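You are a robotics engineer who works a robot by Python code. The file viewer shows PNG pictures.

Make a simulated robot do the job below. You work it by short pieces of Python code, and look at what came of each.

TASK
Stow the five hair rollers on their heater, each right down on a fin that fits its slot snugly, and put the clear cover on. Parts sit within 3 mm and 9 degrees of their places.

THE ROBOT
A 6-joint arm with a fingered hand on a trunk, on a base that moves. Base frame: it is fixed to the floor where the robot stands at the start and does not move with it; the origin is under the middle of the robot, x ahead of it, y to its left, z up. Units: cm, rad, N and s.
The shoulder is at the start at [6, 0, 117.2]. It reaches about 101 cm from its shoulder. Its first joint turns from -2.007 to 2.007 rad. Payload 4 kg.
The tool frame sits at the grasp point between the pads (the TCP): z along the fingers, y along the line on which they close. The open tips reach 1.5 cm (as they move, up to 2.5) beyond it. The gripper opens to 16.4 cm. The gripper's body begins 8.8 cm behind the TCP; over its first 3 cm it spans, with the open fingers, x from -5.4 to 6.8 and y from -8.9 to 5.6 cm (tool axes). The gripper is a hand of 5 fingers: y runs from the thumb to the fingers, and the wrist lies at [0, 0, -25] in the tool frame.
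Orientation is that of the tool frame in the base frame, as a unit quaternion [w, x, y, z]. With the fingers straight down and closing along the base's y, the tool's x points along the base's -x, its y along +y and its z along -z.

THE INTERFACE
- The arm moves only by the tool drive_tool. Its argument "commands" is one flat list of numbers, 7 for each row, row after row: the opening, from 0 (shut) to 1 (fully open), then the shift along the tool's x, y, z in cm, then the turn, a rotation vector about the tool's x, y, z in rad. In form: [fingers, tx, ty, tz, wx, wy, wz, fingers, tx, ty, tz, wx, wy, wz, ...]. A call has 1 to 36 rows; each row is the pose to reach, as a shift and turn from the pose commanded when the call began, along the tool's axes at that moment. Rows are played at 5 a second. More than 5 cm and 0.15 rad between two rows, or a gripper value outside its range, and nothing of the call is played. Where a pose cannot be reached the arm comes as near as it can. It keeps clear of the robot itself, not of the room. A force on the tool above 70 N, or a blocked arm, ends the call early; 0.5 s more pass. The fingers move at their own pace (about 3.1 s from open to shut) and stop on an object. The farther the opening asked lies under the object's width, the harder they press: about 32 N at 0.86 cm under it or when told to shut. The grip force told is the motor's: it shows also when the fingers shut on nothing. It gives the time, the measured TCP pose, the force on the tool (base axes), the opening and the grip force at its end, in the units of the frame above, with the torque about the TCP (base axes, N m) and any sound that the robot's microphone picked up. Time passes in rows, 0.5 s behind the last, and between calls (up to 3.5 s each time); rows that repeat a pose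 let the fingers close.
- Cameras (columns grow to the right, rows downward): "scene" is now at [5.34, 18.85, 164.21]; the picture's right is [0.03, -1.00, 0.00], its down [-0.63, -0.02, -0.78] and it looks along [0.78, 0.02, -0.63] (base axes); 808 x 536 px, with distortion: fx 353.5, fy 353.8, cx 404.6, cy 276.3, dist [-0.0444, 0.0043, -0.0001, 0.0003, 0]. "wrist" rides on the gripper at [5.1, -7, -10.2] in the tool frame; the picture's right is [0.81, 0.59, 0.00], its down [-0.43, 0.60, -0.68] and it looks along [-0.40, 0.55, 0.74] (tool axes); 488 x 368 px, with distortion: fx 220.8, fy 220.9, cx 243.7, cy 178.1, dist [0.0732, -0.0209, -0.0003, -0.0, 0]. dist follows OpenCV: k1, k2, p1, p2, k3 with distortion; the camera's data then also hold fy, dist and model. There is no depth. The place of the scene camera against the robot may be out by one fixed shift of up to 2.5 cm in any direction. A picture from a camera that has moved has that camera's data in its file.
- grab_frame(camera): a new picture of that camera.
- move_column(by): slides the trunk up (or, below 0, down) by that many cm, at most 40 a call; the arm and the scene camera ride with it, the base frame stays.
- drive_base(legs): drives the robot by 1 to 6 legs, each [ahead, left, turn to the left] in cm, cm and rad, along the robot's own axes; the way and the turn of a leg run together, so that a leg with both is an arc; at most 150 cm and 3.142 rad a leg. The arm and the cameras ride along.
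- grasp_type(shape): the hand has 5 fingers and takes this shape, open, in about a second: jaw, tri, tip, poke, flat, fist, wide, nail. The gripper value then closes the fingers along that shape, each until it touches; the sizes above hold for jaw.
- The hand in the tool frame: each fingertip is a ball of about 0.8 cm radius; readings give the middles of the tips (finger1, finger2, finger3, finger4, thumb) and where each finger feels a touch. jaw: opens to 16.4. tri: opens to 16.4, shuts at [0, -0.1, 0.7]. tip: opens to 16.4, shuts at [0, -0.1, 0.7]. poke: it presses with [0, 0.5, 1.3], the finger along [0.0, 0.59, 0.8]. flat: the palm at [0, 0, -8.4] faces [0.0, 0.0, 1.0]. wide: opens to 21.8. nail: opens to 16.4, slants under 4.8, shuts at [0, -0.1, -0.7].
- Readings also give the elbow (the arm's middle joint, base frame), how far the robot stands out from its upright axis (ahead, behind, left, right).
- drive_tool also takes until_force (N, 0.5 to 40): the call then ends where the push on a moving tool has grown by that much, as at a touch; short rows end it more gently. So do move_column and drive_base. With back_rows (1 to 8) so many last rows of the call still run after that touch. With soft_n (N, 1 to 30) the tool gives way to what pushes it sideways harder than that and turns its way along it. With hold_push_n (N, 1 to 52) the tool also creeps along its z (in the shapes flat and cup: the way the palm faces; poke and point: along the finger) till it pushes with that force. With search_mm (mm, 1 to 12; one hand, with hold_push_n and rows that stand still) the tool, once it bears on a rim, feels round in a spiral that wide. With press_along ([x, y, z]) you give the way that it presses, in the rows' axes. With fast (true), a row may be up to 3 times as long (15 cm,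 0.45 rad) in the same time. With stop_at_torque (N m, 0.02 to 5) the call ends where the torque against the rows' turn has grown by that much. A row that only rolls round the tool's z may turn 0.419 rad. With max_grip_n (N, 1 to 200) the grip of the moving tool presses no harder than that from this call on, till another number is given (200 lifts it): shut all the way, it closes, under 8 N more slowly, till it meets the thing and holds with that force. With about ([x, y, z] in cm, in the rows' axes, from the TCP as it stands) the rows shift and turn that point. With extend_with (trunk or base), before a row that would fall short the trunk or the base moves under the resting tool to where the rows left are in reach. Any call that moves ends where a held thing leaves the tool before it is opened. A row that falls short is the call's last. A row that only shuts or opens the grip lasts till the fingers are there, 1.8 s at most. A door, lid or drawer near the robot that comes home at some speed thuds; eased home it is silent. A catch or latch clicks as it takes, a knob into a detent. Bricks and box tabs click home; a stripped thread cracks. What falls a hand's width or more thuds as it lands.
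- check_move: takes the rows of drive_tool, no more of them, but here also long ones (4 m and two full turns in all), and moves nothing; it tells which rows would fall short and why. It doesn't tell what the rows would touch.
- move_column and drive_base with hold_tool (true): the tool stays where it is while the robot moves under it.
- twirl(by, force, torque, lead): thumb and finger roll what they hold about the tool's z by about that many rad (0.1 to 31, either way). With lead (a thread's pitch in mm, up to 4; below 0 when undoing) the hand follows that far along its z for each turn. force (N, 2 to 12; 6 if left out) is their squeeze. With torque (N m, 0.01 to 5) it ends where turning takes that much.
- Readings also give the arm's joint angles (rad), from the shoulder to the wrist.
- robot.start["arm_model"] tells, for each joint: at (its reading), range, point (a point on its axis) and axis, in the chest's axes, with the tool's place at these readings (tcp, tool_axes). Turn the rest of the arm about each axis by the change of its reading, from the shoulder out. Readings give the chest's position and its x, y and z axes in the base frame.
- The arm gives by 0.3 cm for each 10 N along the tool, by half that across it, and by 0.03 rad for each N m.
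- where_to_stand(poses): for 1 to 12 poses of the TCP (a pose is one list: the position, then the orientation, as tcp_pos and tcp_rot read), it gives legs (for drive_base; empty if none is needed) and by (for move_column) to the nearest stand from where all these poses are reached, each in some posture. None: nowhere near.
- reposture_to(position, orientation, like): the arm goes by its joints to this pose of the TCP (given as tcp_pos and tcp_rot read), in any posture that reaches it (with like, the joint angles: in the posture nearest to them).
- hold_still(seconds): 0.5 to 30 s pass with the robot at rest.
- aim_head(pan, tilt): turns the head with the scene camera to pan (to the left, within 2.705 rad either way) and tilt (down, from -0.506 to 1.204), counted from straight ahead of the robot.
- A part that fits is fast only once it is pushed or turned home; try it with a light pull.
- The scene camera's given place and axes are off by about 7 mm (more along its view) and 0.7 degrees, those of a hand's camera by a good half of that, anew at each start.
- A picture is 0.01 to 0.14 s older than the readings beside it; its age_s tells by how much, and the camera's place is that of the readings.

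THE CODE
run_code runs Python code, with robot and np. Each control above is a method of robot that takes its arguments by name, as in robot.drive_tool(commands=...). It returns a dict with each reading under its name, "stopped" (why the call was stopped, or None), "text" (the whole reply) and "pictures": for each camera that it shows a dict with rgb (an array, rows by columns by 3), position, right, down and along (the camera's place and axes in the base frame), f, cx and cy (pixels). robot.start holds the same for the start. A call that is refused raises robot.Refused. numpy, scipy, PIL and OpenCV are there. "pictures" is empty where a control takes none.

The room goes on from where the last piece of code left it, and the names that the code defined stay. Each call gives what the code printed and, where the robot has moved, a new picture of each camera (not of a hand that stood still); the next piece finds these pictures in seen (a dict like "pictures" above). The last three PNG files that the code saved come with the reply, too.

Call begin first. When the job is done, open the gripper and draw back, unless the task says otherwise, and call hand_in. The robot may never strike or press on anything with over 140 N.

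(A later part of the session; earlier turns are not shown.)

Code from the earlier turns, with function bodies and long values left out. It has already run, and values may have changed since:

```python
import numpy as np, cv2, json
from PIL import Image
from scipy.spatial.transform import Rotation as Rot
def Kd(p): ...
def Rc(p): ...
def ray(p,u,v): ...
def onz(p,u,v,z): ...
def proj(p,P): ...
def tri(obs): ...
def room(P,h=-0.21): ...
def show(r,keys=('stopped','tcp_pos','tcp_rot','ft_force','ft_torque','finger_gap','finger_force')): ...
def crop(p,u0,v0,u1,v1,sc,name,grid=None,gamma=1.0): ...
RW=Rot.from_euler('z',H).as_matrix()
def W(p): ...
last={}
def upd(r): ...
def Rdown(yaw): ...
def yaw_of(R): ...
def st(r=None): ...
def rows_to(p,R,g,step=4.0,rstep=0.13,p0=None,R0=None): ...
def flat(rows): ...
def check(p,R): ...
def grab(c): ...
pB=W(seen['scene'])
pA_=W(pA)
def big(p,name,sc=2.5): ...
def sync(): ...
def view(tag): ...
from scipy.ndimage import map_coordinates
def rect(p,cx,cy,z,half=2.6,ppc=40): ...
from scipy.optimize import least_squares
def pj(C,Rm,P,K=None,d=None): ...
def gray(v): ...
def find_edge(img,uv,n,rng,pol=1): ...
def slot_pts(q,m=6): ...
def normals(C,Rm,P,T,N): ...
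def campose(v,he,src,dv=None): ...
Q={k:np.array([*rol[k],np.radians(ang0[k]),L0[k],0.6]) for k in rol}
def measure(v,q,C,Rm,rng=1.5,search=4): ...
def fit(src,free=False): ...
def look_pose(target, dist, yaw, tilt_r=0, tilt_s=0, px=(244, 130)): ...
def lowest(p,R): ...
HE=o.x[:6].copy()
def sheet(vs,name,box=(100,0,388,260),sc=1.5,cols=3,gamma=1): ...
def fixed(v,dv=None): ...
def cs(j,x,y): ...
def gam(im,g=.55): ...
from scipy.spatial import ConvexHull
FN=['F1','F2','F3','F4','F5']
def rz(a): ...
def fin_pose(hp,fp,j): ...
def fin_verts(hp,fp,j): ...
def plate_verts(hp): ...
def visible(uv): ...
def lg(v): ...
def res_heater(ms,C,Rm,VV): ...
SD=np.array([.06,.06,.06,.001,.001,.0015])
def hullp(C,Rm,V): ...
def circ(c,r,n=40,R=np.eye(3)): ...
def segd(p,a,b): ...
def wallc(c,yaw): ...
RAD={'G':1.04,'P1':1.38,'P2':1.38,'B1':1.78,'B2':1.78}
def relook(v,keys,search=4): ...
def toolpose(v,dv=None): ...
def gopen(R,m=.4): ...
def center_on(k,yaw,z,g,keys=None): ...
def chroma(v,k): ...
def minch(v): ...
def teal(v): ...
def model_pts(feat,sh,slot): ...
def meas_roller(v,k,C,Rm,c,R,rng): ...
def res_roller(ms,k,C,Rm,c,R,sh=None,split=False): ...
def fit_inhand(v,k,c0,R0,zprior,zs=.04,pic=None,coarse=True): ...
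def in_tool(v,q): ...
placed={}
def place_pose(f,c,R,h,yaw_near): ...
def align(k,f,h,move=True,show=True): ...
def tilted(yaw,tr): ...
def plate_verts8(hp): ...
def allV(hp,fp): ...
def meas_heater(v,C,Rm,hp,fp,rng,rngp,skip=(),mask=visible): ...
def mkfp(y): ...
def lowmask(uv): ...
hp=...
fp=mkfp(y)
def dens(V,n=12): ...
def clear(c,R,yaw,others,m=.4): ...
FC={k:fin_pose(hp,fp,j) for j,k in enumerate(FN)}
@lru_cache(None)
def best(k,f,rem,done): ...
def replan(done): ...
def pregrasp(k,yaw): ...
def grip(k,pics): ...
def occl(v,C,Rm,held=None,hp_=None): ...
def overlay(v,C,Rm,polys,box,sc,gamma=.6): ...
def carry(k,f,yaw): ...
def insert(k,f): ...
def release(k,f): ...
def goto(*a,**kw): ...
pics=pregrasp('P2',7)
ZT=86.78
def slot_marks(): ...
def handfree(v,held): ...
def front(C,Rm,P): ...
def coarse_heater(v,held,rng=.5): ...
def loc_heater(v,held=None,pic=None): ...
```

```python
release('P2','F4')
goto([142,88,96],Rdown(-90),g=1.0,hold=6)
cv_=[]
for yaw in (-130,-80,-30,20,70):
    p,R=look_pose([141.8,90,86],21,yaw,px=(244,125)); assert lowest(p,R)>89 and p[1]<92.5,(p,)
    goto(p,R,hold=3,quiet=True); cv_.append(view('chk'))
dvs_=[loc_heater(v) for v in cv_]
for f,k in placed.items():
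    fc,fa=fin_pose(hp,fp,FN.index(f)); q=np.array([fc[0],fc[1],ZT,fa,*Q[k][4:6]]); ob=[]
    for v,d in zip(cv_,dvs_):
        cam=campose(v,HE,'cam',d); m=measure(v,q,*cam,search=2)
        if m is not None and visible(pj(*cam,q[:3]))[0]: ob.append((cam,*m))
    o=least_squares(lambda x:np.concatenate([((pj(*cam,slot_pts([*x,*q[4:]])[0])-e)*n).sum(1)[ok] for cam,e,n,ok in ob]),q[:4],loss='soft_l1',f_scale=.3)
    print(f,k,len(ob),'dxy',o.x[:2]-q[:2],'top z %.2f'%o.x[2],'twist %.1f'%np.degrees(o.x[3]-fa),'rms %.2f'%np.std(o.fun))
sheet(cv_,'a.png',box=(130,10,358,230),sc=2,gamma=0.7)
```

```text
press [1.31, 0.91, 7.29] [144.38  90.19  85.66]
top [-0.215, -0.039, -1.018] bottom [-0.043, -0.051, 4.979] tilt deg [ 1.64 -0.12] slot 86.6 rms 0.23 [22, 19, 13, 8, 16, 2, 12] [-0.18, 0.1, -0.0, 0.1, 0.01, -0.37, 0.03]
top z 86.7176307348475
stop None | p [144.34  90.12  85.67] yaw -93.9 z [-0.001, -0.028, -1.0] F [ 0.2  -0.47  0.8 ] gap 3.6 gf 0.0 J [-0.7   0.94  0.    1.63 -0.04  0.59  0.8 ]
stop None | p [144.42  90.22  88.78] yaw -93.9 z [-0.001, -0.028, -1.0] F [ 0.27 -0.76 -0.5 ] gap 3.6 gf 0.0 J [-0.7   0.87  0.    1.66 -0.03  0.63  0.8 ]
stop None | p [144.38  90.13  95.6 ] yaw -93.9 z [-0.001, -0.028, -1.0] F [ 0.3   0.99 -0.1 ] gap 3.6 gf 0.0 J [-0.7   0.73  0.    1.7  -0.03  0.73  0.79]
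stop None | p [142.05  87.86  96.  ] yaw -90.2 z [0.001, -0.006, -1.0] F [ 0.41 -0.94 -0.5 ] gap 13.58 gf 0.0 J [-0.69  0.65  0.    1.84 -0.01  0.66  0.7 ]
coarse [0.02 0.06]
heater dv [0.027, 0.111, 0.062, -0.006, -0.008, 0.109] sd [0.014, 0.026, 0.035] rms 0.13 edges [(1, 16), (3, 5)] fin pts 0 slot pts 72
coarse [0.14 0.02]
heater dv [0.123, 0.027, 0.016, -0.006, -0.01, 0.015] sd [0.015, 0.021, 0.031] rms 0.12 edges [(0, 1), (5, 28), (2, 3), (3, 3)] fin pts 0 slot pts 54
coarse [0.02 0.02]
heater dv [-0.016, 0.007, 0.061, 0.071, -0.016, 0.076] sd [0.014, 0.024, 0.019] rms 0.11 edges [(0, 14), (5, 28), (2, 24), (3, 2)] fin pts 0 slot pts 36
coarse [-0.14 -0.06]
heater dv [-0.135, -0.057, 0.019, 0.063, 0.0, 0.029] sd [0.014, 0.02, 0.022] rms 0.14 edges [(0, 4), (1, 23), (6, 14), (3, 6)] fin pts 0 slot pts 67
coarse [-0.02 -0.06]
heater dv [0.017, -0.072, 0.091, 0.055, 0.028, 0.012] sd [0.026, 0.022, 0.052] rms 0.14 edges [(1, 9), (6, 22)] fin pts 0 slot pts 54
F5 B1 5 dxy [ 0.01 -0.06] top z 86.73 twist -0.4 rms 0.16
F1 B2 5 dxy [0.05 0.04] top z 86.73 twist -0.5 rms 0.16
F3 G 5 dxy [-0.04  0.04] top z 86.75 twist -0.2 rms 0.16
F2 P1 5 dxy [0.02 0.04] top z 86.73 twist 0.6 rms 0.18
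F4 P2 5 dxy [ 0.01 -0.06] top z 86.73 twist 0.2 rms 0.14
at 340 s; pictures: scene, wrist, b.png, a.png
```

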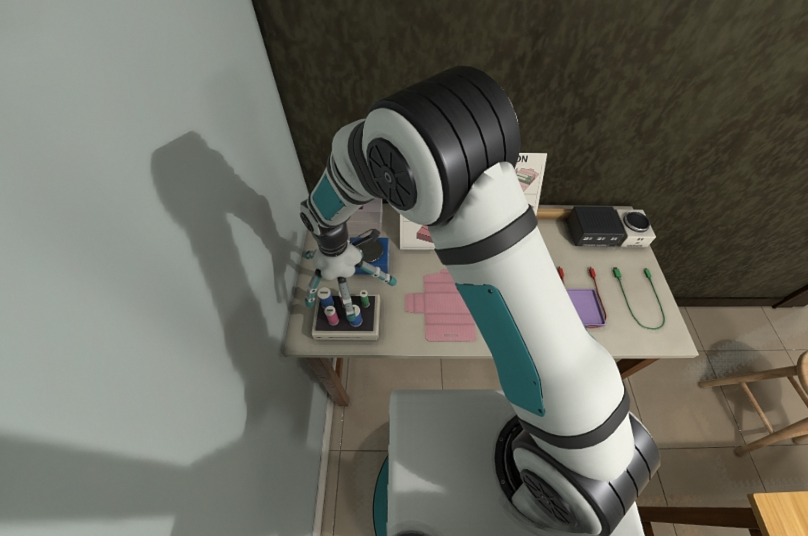

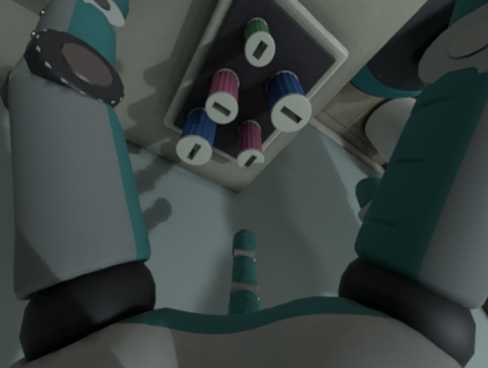

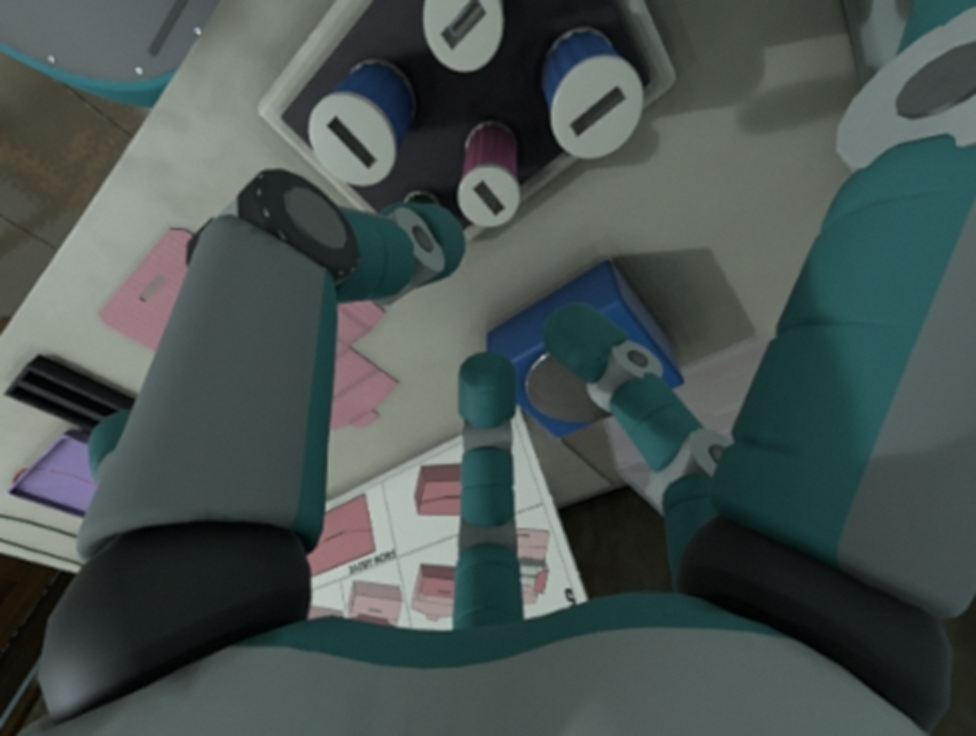

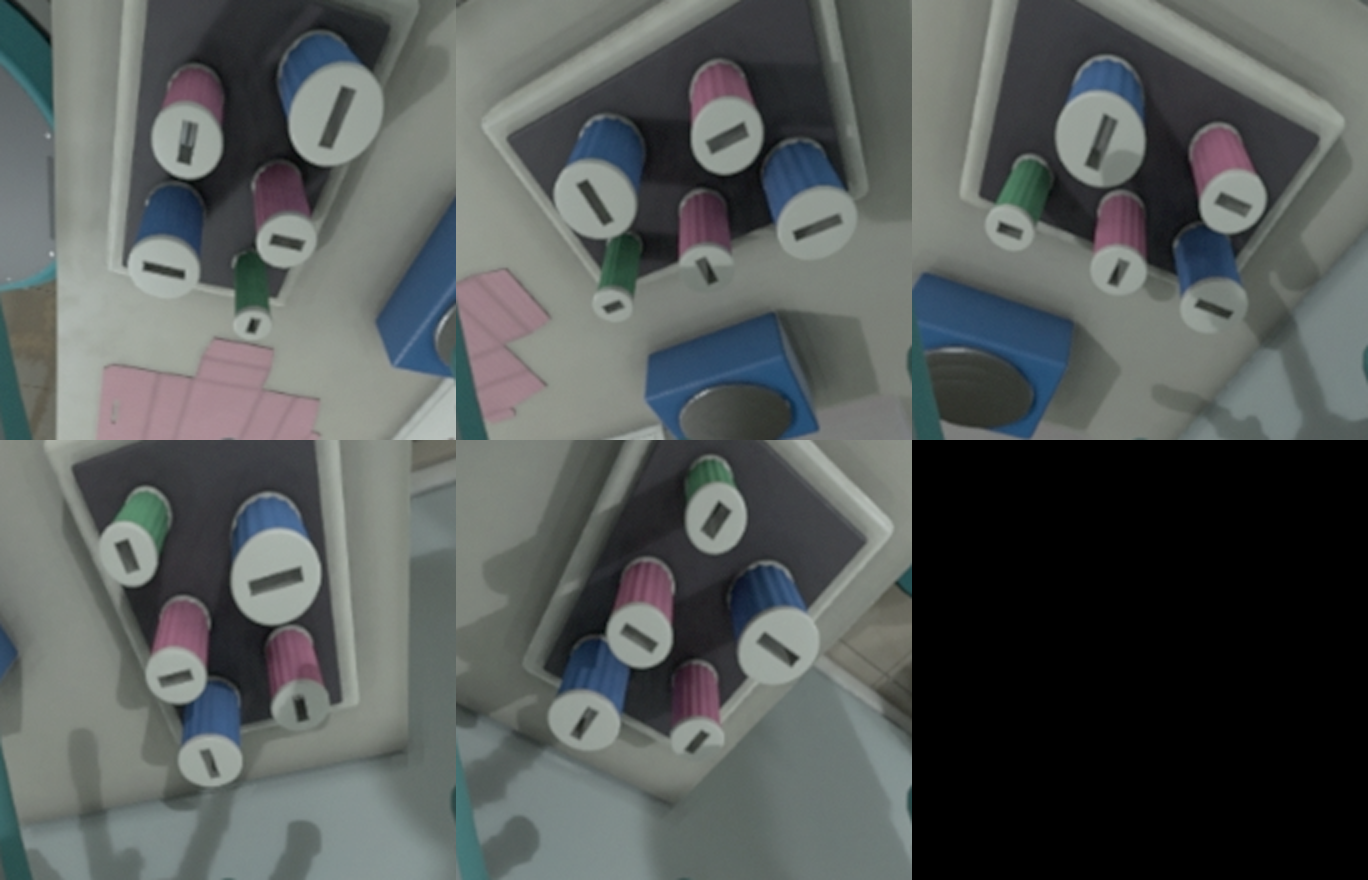

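```python
goto([140,80,102],Rdown(-10),quiet=True); goto([138,45,102],Rdown(-90))
ps=grab('scene')
sh=np.array([-.8,.65,-1.4])
print('back edge',[onz(ps,u,v,76.0+1.4)+sh for u,v in [(311,203),(385,203)]])
print('poster BL',onz(ps,399.5,249,76.0+1.4)+sh,' TL',tri([(pA_,314,143),(pB,399,152)])[0]+sh)
print('chest front',onz(ps,430,391,108)+sh)
def tobase(p,R):
    q=Rot.from_matrix(RW@R).as_quat(); return [*(RW@np.array(p,float)).tolist(),q[3],q[0],q[1],q[2]]
print(robot.where_to_stand(poses=[tobase([178,90,85],Rdown(-90)),tobase([178,90,100],Rdown(-90)),tobase([142,90,88],Rdown(-90)),tobase([142,90,100],Rdown(-90))])['text'])
crop(ps,290,170,420,290,8,'a.png',10)
```

```text
stop None | p [138.04  45.22 101.92] yaw -89.8 z [-0.006, 0.002, -1.0] F [ 0.48 -0.31 -0.5 ] gap 16.32 gf 0.0 J [ 0.25  0.24  0.    2.32  0.    0.59 -0.26]
back edge [array([187.39, 107.15,  76.  ]), array([187.31,  80.72,  76.  ])]
poster BL [166.88  75.39  76.  ]  TL [181.65  75.34 102.39]
chest front [113.61  69.39 106.6 ]
legs: [[30.0, 0.0, 0.0]]
by: 0.0
at 347 s; pictures: scene, wrist, a.png
```

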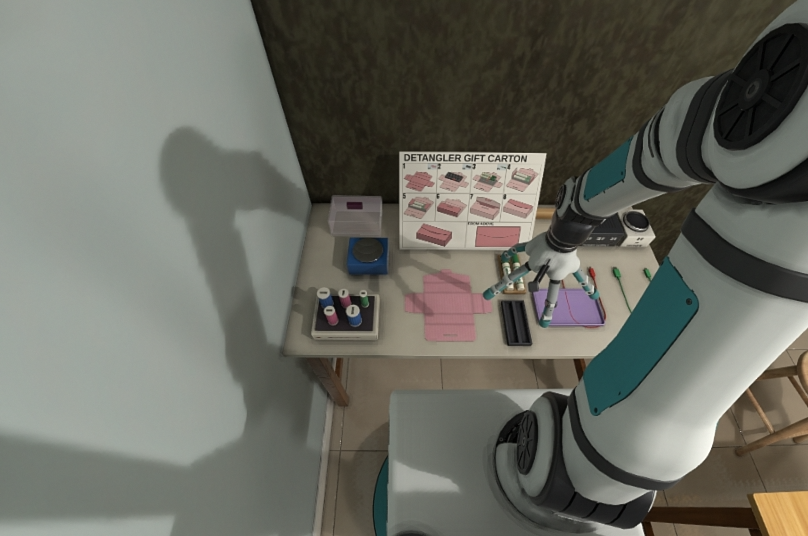

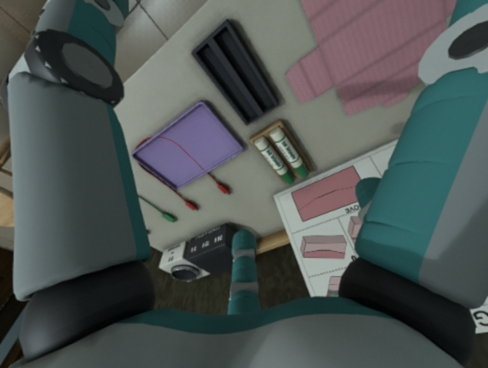

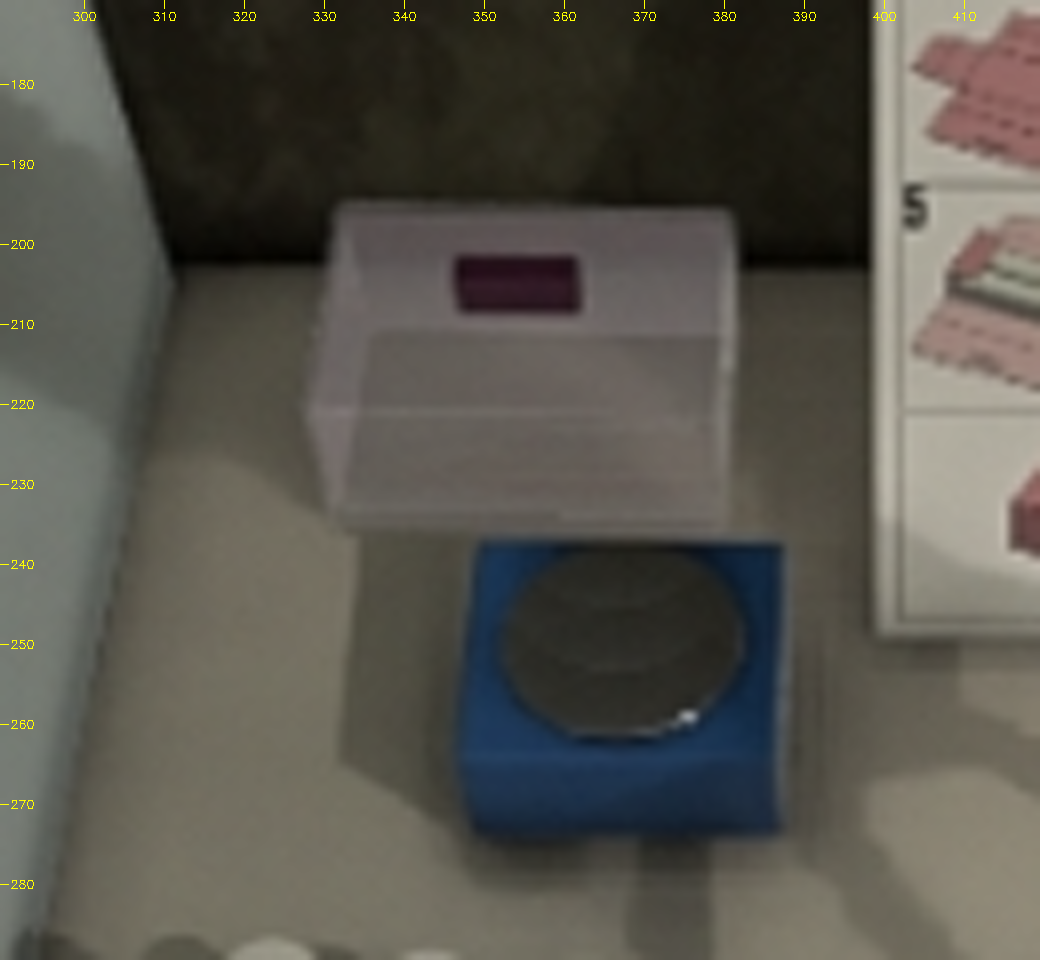

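```python
r=upd(robot.drive_base(legs=[[0,14,0],[13,0,0]])); sync(); st(); print(r['text'])
print(RW.T@np.array(r['chest position']))
for p in ([178,90,85],[178,90,100],[142,90,88],[142,90,100]): print(p,check(p,Rdown(-90))[:250])
```

```text
stop None | p [150.84  58.9  101.87] yaw -89.9 z [-0.006, 0.002, -1.0] F [-0.17 -0.14  0.  ] gap 16.32 gf 0.1 J [ 0.25  0.24  0.    2.32  0.    0.59 -0.26]
clock: 349.3
tcp_pos: [159.86, 25.84, 101.87]
tcp_rot: [-0.003, 0.777, 0.629, -0.001]
ft_force: [-0.2, -0.1, 0.0]
ft_torque: [0.05, 0.01, 0.04]
finger_gap: 16.32
finger_force: 0.1
shape: tip
fingertips: [[11.3, -3.67, -1.09], [5.33, 7.29, 0.57], [-5.28, 7.35, 0.75], [-11.22, -3.65, -1.15], [0.02, -9.05, 0.65]]
joint angles: [0.251, 0.237, 0.0, 2.32, 0.003, 0.59, -0.257]
elbow: [136.91, 37.3, 158.52]
trunk travel left (down, up): [-78.0, 21.0]
robot x, y, heading: [120.24, 44.08, -0.215]
stands out: [51.0, 33.4, 31.3, 30.8]
chest position: [120.53, 44.03, 125.26]
chest axes: [[0.9769, -0.2135, -0.0013], [0.2135, 0.9769, -0.0005], [0.0013, 0.0003, 1.0]]
head pan, tilt: [0.002, 1.0]
[108.57  68.41 125.26]
[178, 90, 85] every row is in reach
fingertips at the last pose, as now bent (base frame): [[191.8, 62.3, 86.2], [201.3, 54.1, 84.5], [199.0, 43.7, 84.4], [187.0, 40.2, 86.2], [184.2, 52.4, 84.4]]
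[178, 90, 100] every row is in reach
fingertips at the last pose, as now bent (base frame): [[191.8, 62.3, 101.2], [201.2, 54.1, 99.5], [199.0, 43.7, 99.4], [187.0, 40.2, 101.2], [184.2, 52.4, 99.4]]
[142, 90, 88] every row is in reach
fingertips at the last pose, as now bent (base frame): [[156.6, 69.9, 89.2], [166.1, 61.7, 87.5], [163.8, 51.4, 87.4], [151.8, 47.8, 89.2], [149.0, 60.0, 87.3]]
[142, 90, 100] every row is in reach
fingertips at the last pose, as now bent (base frame): [[156.6, 69.9, 101.2], [166.1, 61.7, 99.5], [163.8, 51.4, 99.4], [151.8, 47.8, 101.2], [149.0, 60.0, 99.3]]
at 349 s; pictures: scene, wrist
```

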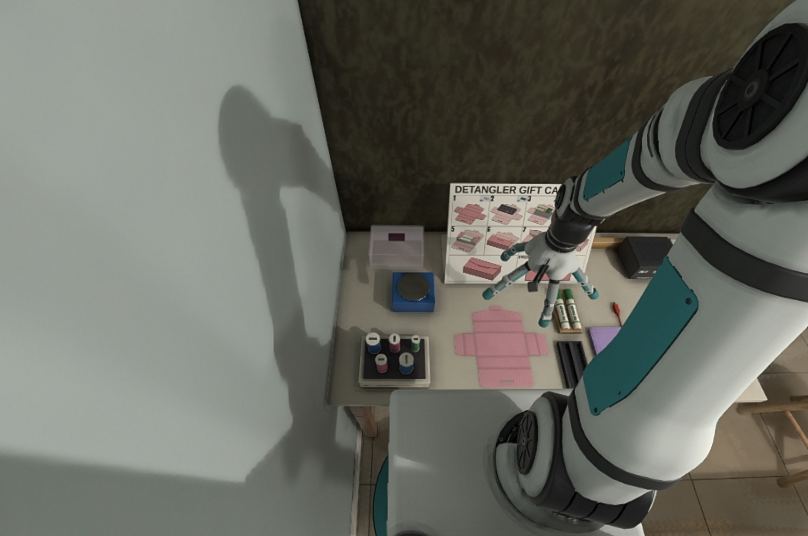

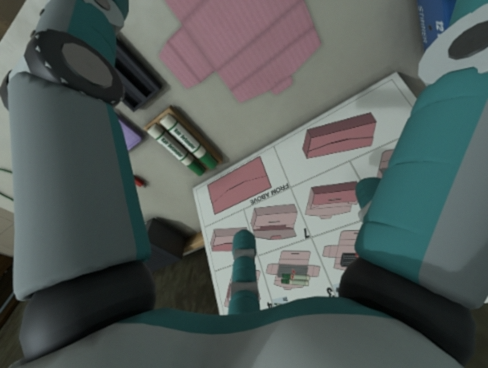

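```python
ps2=W(seen['scene'])
goto([148,86,101],Rdown(-70),quiet=True)
p,R=look_pose([141.8,90,86],22,-54,px=(244,125)); goto(p,R,hold=3); v=view('chk'); pics=[]; loc_heater(v,None,pics); Image.fromarray(pics[0]).save('b.png')
goto([150,90,98],Rdown(-54),quiet=True)
cvs=[]
for p,yaw in [([164,90,94],-54),([169,89,93],-54),([170,92,93],-90),([169,87,93],-20)]:
    goto(p,Rdown(yaw),hold=3,until_force=8); cvs.append(view('cov'))
sheet(cvs,'a.png',box=(120,30,370,270),sc=2.8,cols=2,gamma=.7)
```

```text
stop None | p [139.82  89.74  95.16] yaw -54.0 z [0.001, 0.002, -1.0] F [ 0.49  0.11 -0.4 ] gap 16.32 gf 0.1 J [-0.71  0.35  0.    2.45  0.01  0.34  0.07]
coarse [ 0.02 -0.02]
heater dv [-0.005, 0.004, 0.018, 0.036, -0.005, 0.12] sd [0.017, 0.021, 0.019] rms 0.12 edges [(0, 18), (5, 7), (2, 14), (3, 3)] fin pts 0 slot pts 36
stop None | p [164.17  90.26  94.03] yaw -54.0 z [0.001, 0.002, -1.0] F [-0.75 -0.78 -1.  ] gap 16.32 gf 0.0 J [-0.42  0.73  0.    1.76  0.01  0.65 -0.22]
stop None | p [168.92  89.04  93.08] yaw -54.0 z [0.001, 0.002, -1.0] F [-0.2   0.47 -0.1 ] gap 16.32 gf 0.0 J [-0.37  0.83  0.    1.6   0.    0.71 -0.27]
stop None | p [170.14  91.91  93.  ] yaw -90.0 z [0.0, -0.003, -1.0] F [ 0.41 -0.01  0.2 ] gap 16.32 gf 0.1 J [-0.41  0.87  0.    1.51  0.    0.76  0.4 ]
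stop None | p [168.98  87.08  92.9 ] yaw -20.1 z [0.0, 0.002, -1.0] F [ 0.55 -0.19 -0.6 ] gap 16.32 gf 0.1 J [-0.33  0.82  0.    1.62  0.01  0.7  -0.9 ]
at 368 s; pictures: scene, wrist, b.png, a.png
```

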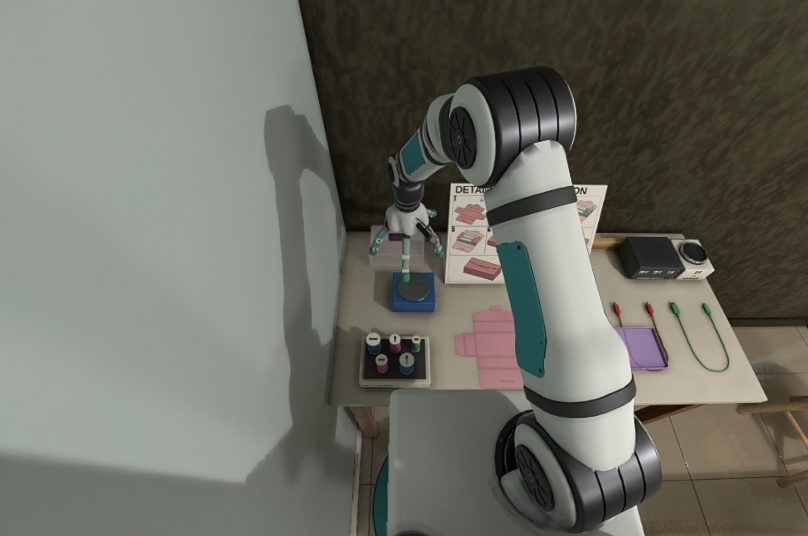

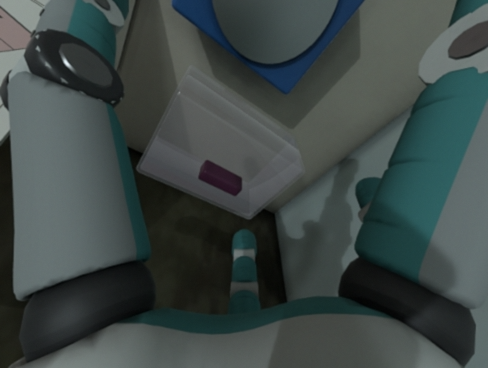

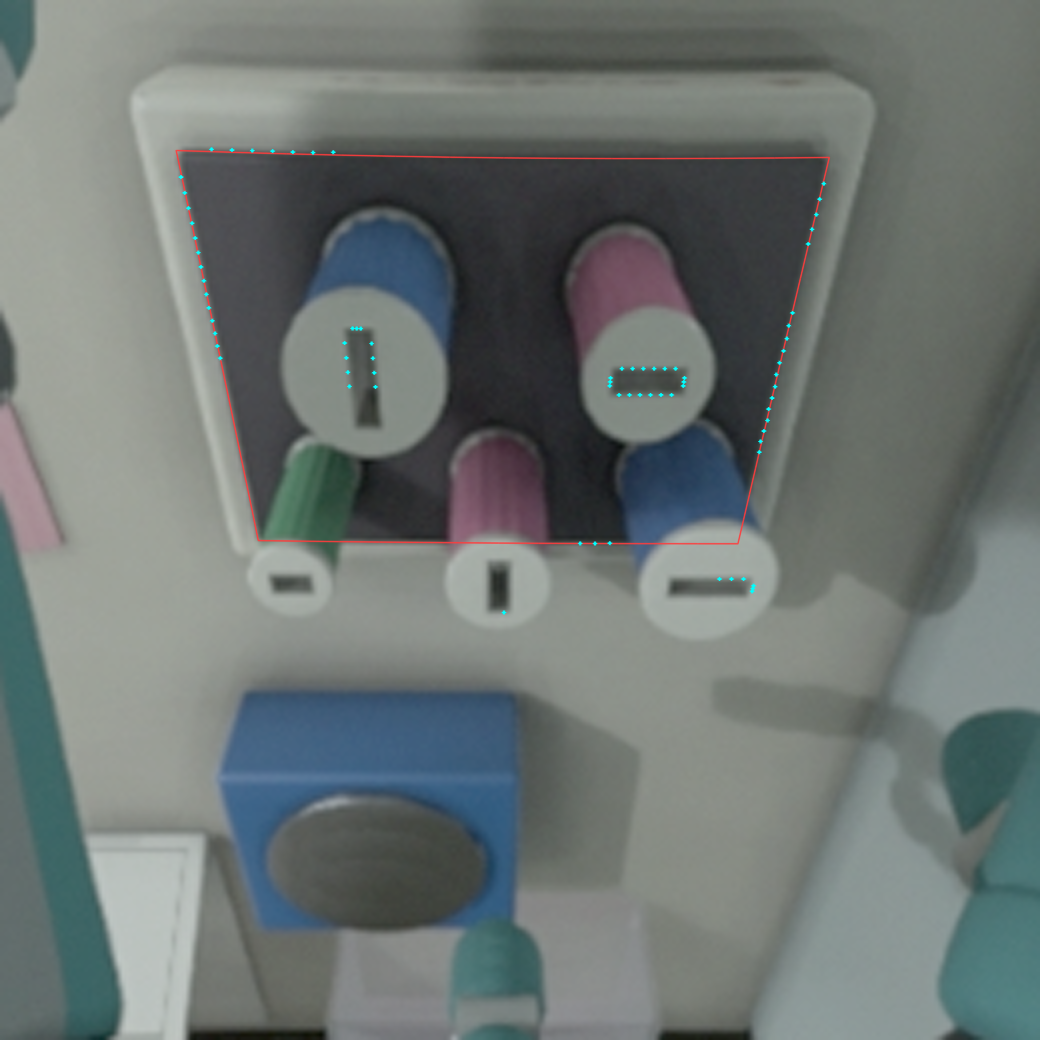

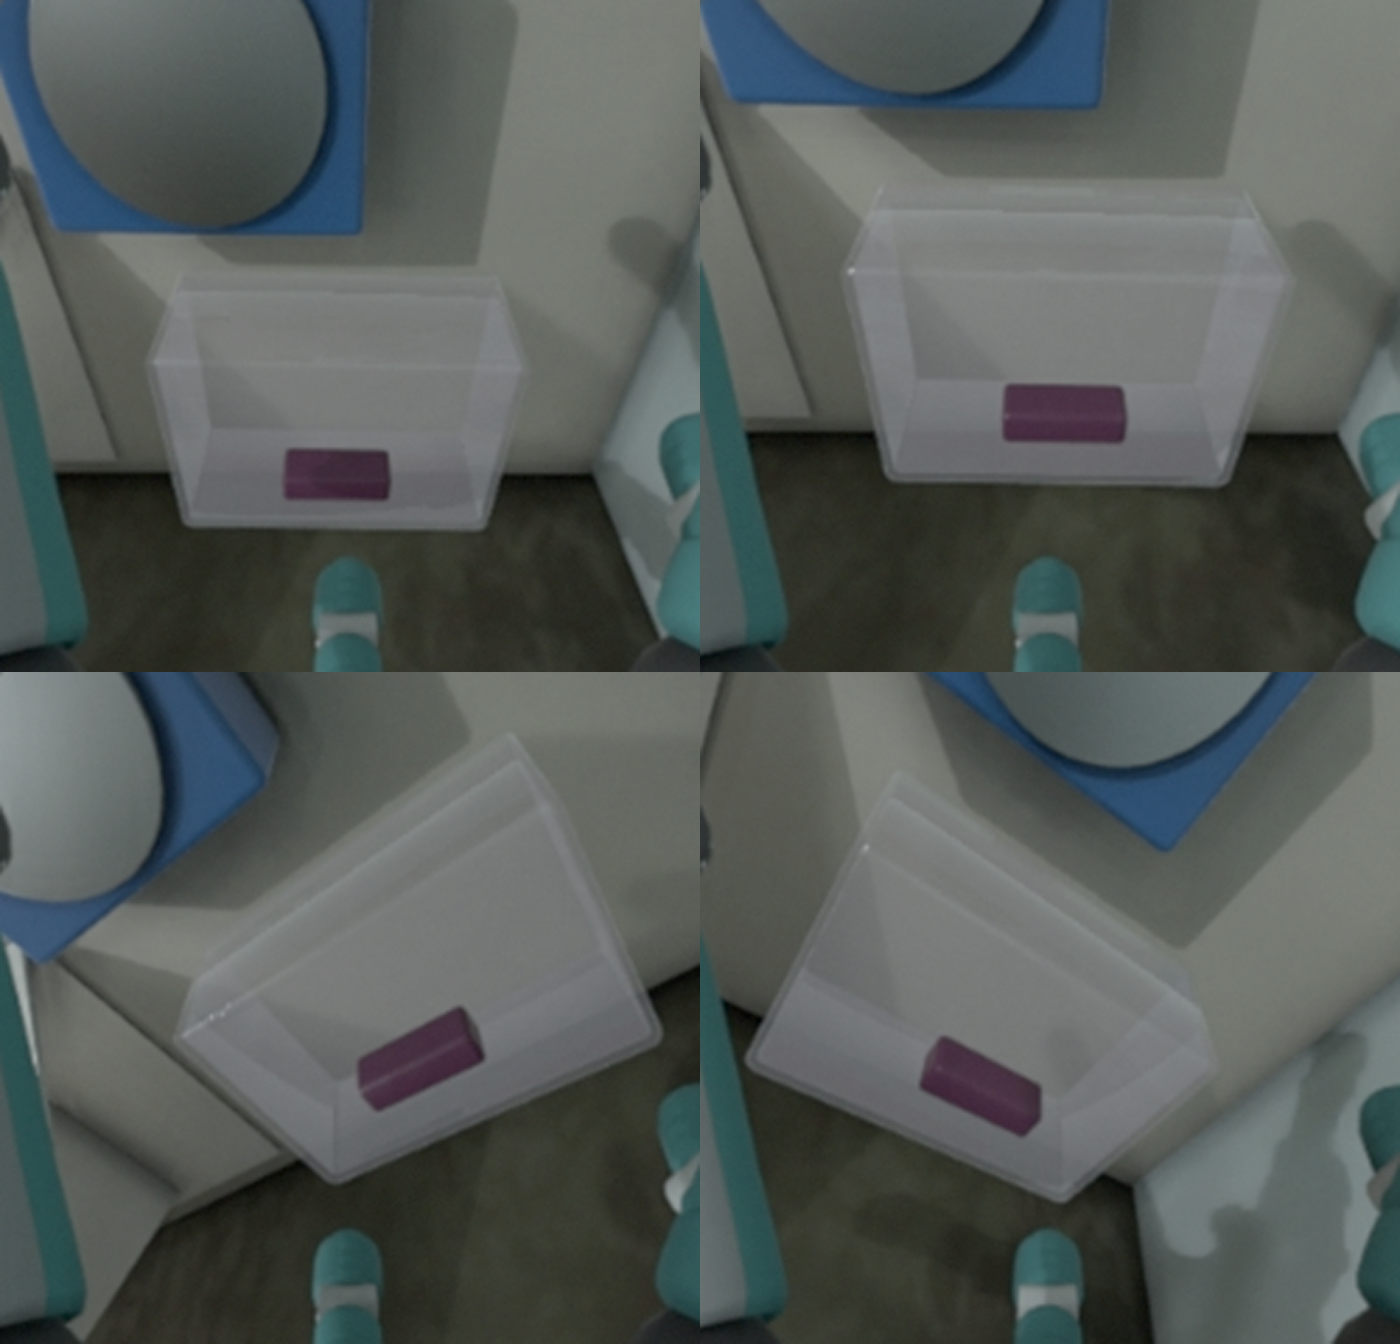

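```python
def cc(j,x,y): return (fixed(cvs[j]),120+(x-700*(j%2))/2.8-.5,30+(y-672*(j//2))/2.8-.5)
cl={'TFR':[(0,148,364),(1,845,270),(2,178,1039),(3,864,845)],'TFL':[(0,527,366),(1,1290,273),(2,548,783),(3,1217,1066)],
'TBR':[(0,185,527),(1,887,482),(2,333,1185),(3,745,1064)],'TBL':[(0,487,530),(1,1228,486),(2,663,1038),(3,1062,1204)],
'BFR':[(0,180,272),(1,880,184),(3,897,770)],'BFL':[(0,497,273),(1,1248,186),(2,513,733)],
'KFR':[(0,286,450),(1,1004,385),(3,941,1036)],'KFL':[(0,388,451),(1,1124,386),(2,463,1007)],
'KTBR':[(0,285,499),(1,1004,441),(2,378,1110),(3,919,1083)],'KTBL':[(0,389,500),(1,1125,443),(2,486,1057),(3,1027,1136)],
'corner':[(0,593,472),(1,1338,433),(3,1135,1186)]}
for k,l in cl.items():
    X,e=tri([cc(*a) for a in l]); print(k,X,np.abs(np.array(e)).max())
# wall corner line
for j,x,y in [(0,660,635),(3,1151,1340),(3,1140,1240)]:
    o_,r_=ray(*cc(j,x,y)); print(o_,r_, o_+r_*(107.6-o_[1])/r_[1])
A=[ray(*cc(0,660,635)),ray(*cc(3,1151,1340))]
t=np.linalg.solve(np.c_[A[0][1][:2],-A[1][1][:2]],A[1][0][:2]-A[0][0][:2]); print('wall corner',A[0][0]+t[0]*A[0][1])
```

```text
TFR [171.97  81.81  83.42] 1.4
TFL [172.19  97.9   83.18] 5.3
TBR [183.25  81.34  83.44] 0.7
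TBL [183.76  97.87  83.29] 1.1
BFR [172.    81.63  75.9 ] 0.7
BFL [172.44  98.13  75.29] 1.4
KFR [177.12  87.24  83.63] 0.8
KFL [177.1   92.18  83.73] 0.8
KTBR [178.54  87.23  85.36] 1.2
KTBL [178.41  92.18  85.6 ] 0.8
corner [187.63 107.03  75.57] 0.3
[155.84  90.15 104.35] [ 0.8   0.42 -0.43] [188.64 107.6   86.85]
[162.21  82.15 103.3 ] [ 0.65  0.63 -0.43] [188.68 107.6   86.04]
[162.21  82.15 103.3 ] [ 0.6   0.58 -0.55] [188.45 107.6   79.3 ]
wall corner [188.73 107.65  86.8 ]
at 368 s; pictures: none, as the robot has not moved
```

```python
# cover frame: origin at centre of top face, z up. dims: ha,hl,H,ka,kl,kh
def cover_edges(dm):
    ha,hl,Hh,ka,kl,kh=dm; S=np.array([[1,1],[-1,1],[-1,-1],[1,-1]])
    def box(a,l,z0,z1): return np.vstack([np.c_[S*[a,l],np.full(4,z1)],np.c_[S*[a,l],np.full(4,z0)]])
    return box(ha,hl,-Hh,0),box(ka,kl,0,kh)
def purple(v):
    if 'pu' not in v:
        r,g,b=v['rgb'].astype(float).transpose(2,0,1); v['pu']=-g+0.0*r
    return v['pu']
def meas_cover(v,C,Rm,c,R,dm,rng,mask):
    out=[]
    for j,V0 in enumerate(cover_edges(dm)):
        V=c+V0@R.T; cc_=(V-C)@Rm; U=cc_[:,:2]/cc_[:,2:]; h=ConvexHull(U).vertices; cen=V.mean(0)
        for a,b in zip(h,np.roll(h,-1)):
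            Lp=np.linalg.norm(U[a]-U[b])*220
            if Lp<5: continue
            m=.12 if j==0 else .2
            t=np.linspace(m,1-m,int(np.clip(Lp/3,3,30))); P=V[a]+t[:,None]*(V[b]-V[a])
            uv,n=normals(C,Rm,P,np.tile((V[b]-V[a])/10,(len(t),1)),(P-cen)/10)
            if j==1: e,g,ok=find_edge(purple(v),uv,n,rng,-1); ok&=g>5
            else:
                r_,g_,b_=v['rgb'].astype(float).transpose(2,0,1); e,g,ok=find_edge(b_,uv,n,rng,-1); ok&=g>3
            ok&=mask(uv)
            if ok.any(): out.append((j,a,b,t[ok],e[ok],n[ok]))
    return out
def cvV(c,R,dm): return [c+V@R.T for V in cover_edges(dm)]
cp0=np.array([177.8,89.7,83.45,0,5.75,8.2,7.5,.75,2.5,2.05]); cp=cp0.copy(); dvc=np.zeros((4,6))
vis2=lambda uv:(uv[:,1]>4)&(uv[:,1]<225)&(uv[:,0]>150)&(uv[:,0]<352)
for rng in (4,2.5,1.5,1.2):
    M=[meas_cover(v,*campose(v,HE,'cam',dvc[i]),cp[:3],rz(cp[3]),cp[4:],rng,vis2) for i,v in enumerate(cvs)]
    def res(x):
        VV=cvV(x[:3],rz(x[3]),x[4:10]); d=x[10:].reshape(-1,6)
        return np.concatenate([res_heater(M[i],*campose(v,HE,'cam',d[i]),VV) for i,v in enumerate(cvs)]+[(d/SD).ravel()*.5,(x[:10]-cp0)/[1,1,.3,.1,.5,.5,.3,.2,.2,.2]*.5])
    o=least_squares(res,np.r_[cp,dvc.ravel()],loss='cauchy',f_scale=.4,x_scale='jac'); cp,dvc=o.x[:10],o.x[10:].reshape(-1,6)
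    print(np.std(o.fun),len(o.fun),np.round(cp,3).tolist())
print(dvc)
def cov_overlay(v,C,Rm,c,R,dm,box,sc,ms=()):
    VV=cvV(c,R,dm); im=overlay(v,C,Rm,[VV[0][:4],VV[0][4:],VV[1][:4],VV[1][4:]],box,sc,.7)
    for m in ms:
        for u in m[4]: cv2.circle(im,tuple(np.round(((u-box[:2]+.5)*sc-.5)*16).astype(int).tolist()),20,(0,255,255),-1,cv2.LINE_AA,4)
    return im
t=[cov_overlay(v,*campose(v,HE,'cam',dvc[i]),cp[:3],rz(cp[3]),cp[4:],(130,45,370,230),3.3,M[i]) for i,v in enumerate(cvs)]
Image.fromarray(np.vstack([np.hstack(t[:2]),np.hstack(t[2:])])).save('a.png')
```

```text
1.0711825999666895 668 [177.902, 89.686, 83.444, -0.022, 5.684, 8.313, 9.014, 0.656, 2.464, 2.125]
0.4322206859773461 695 [177.909, 89.686, 83.426, -0.023, 5.68, 8.313, 9.083, 0.655, 2.47, 2.125]
0.380978447724285 691 [177.907, 89.686, 83.432, -0.023, 5.683, 8.314, 9.073, 0.654, 2.47, 2.128]
0.3511389061258197 681 [177.912, 89.686, 83.424, -0.023, 5.681, 8.314, 9.108, 0.656, 2.469, 2.123]
[[-0.26 -0.04  0.14 -0.    0.    0.  ]
 [-0.11  0.    0.24  0.    0.   -0.  ]
 [ 0.18 -0.   -0.1  -0.   -0.   -0.01]
 [ 0.02  0.03 -0.    0.   -0.    0.  ]]
at 368 s; pictures: a.png
```

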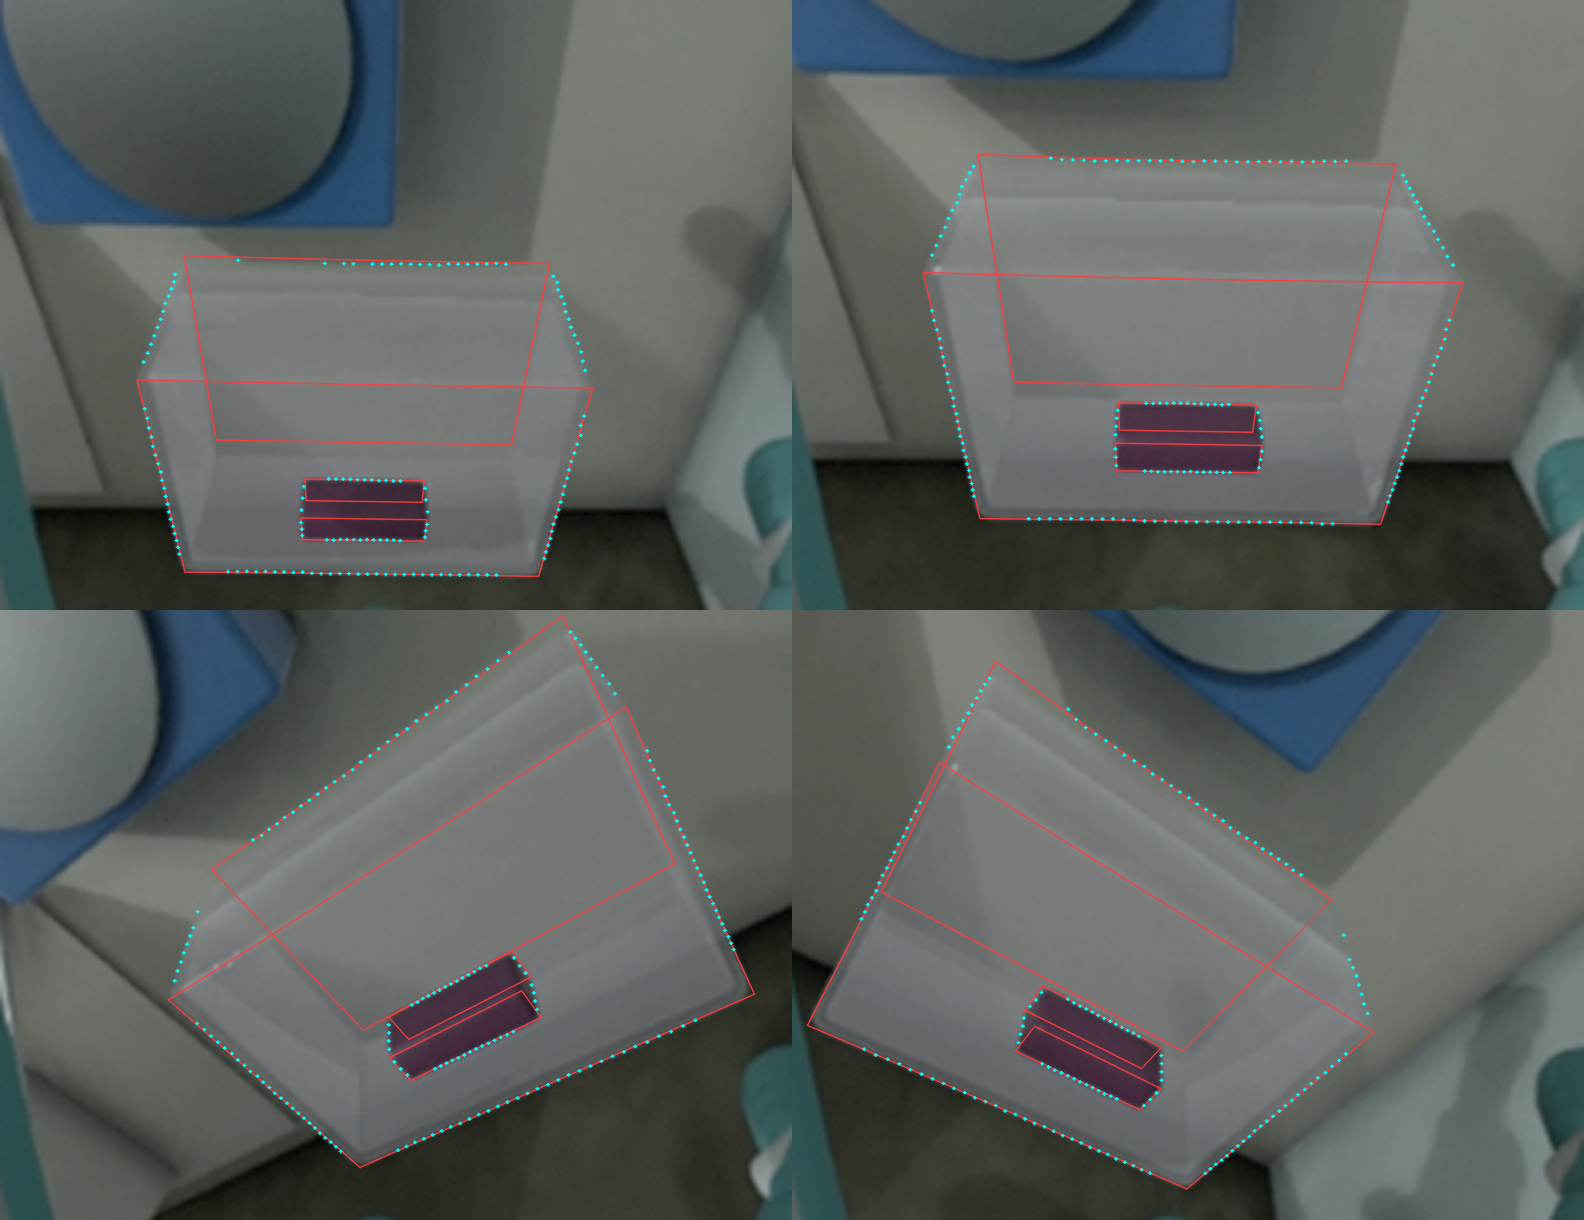

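```python
def enh(v,box,sc,lo=None,hi=None):
    im=crop(v,*box,sc,None).astype(float); lo=np.percentile(im,25) if lo is None else lo; hi=np.percentile(im,99.8) if hi is None else hi
    return np.clip((im-lo)/(hi-lo)*255,0,255).astype(np.uint8)
Image.fromarray(np.vstack([enh(cvs[1],(160,80,345,215),7,45,110),enh(cvs[2],(170,45,355,220),7,45,110)])).save('a.png')
```

```text
at 368 s; pictures: none, as the robot has not moved
```

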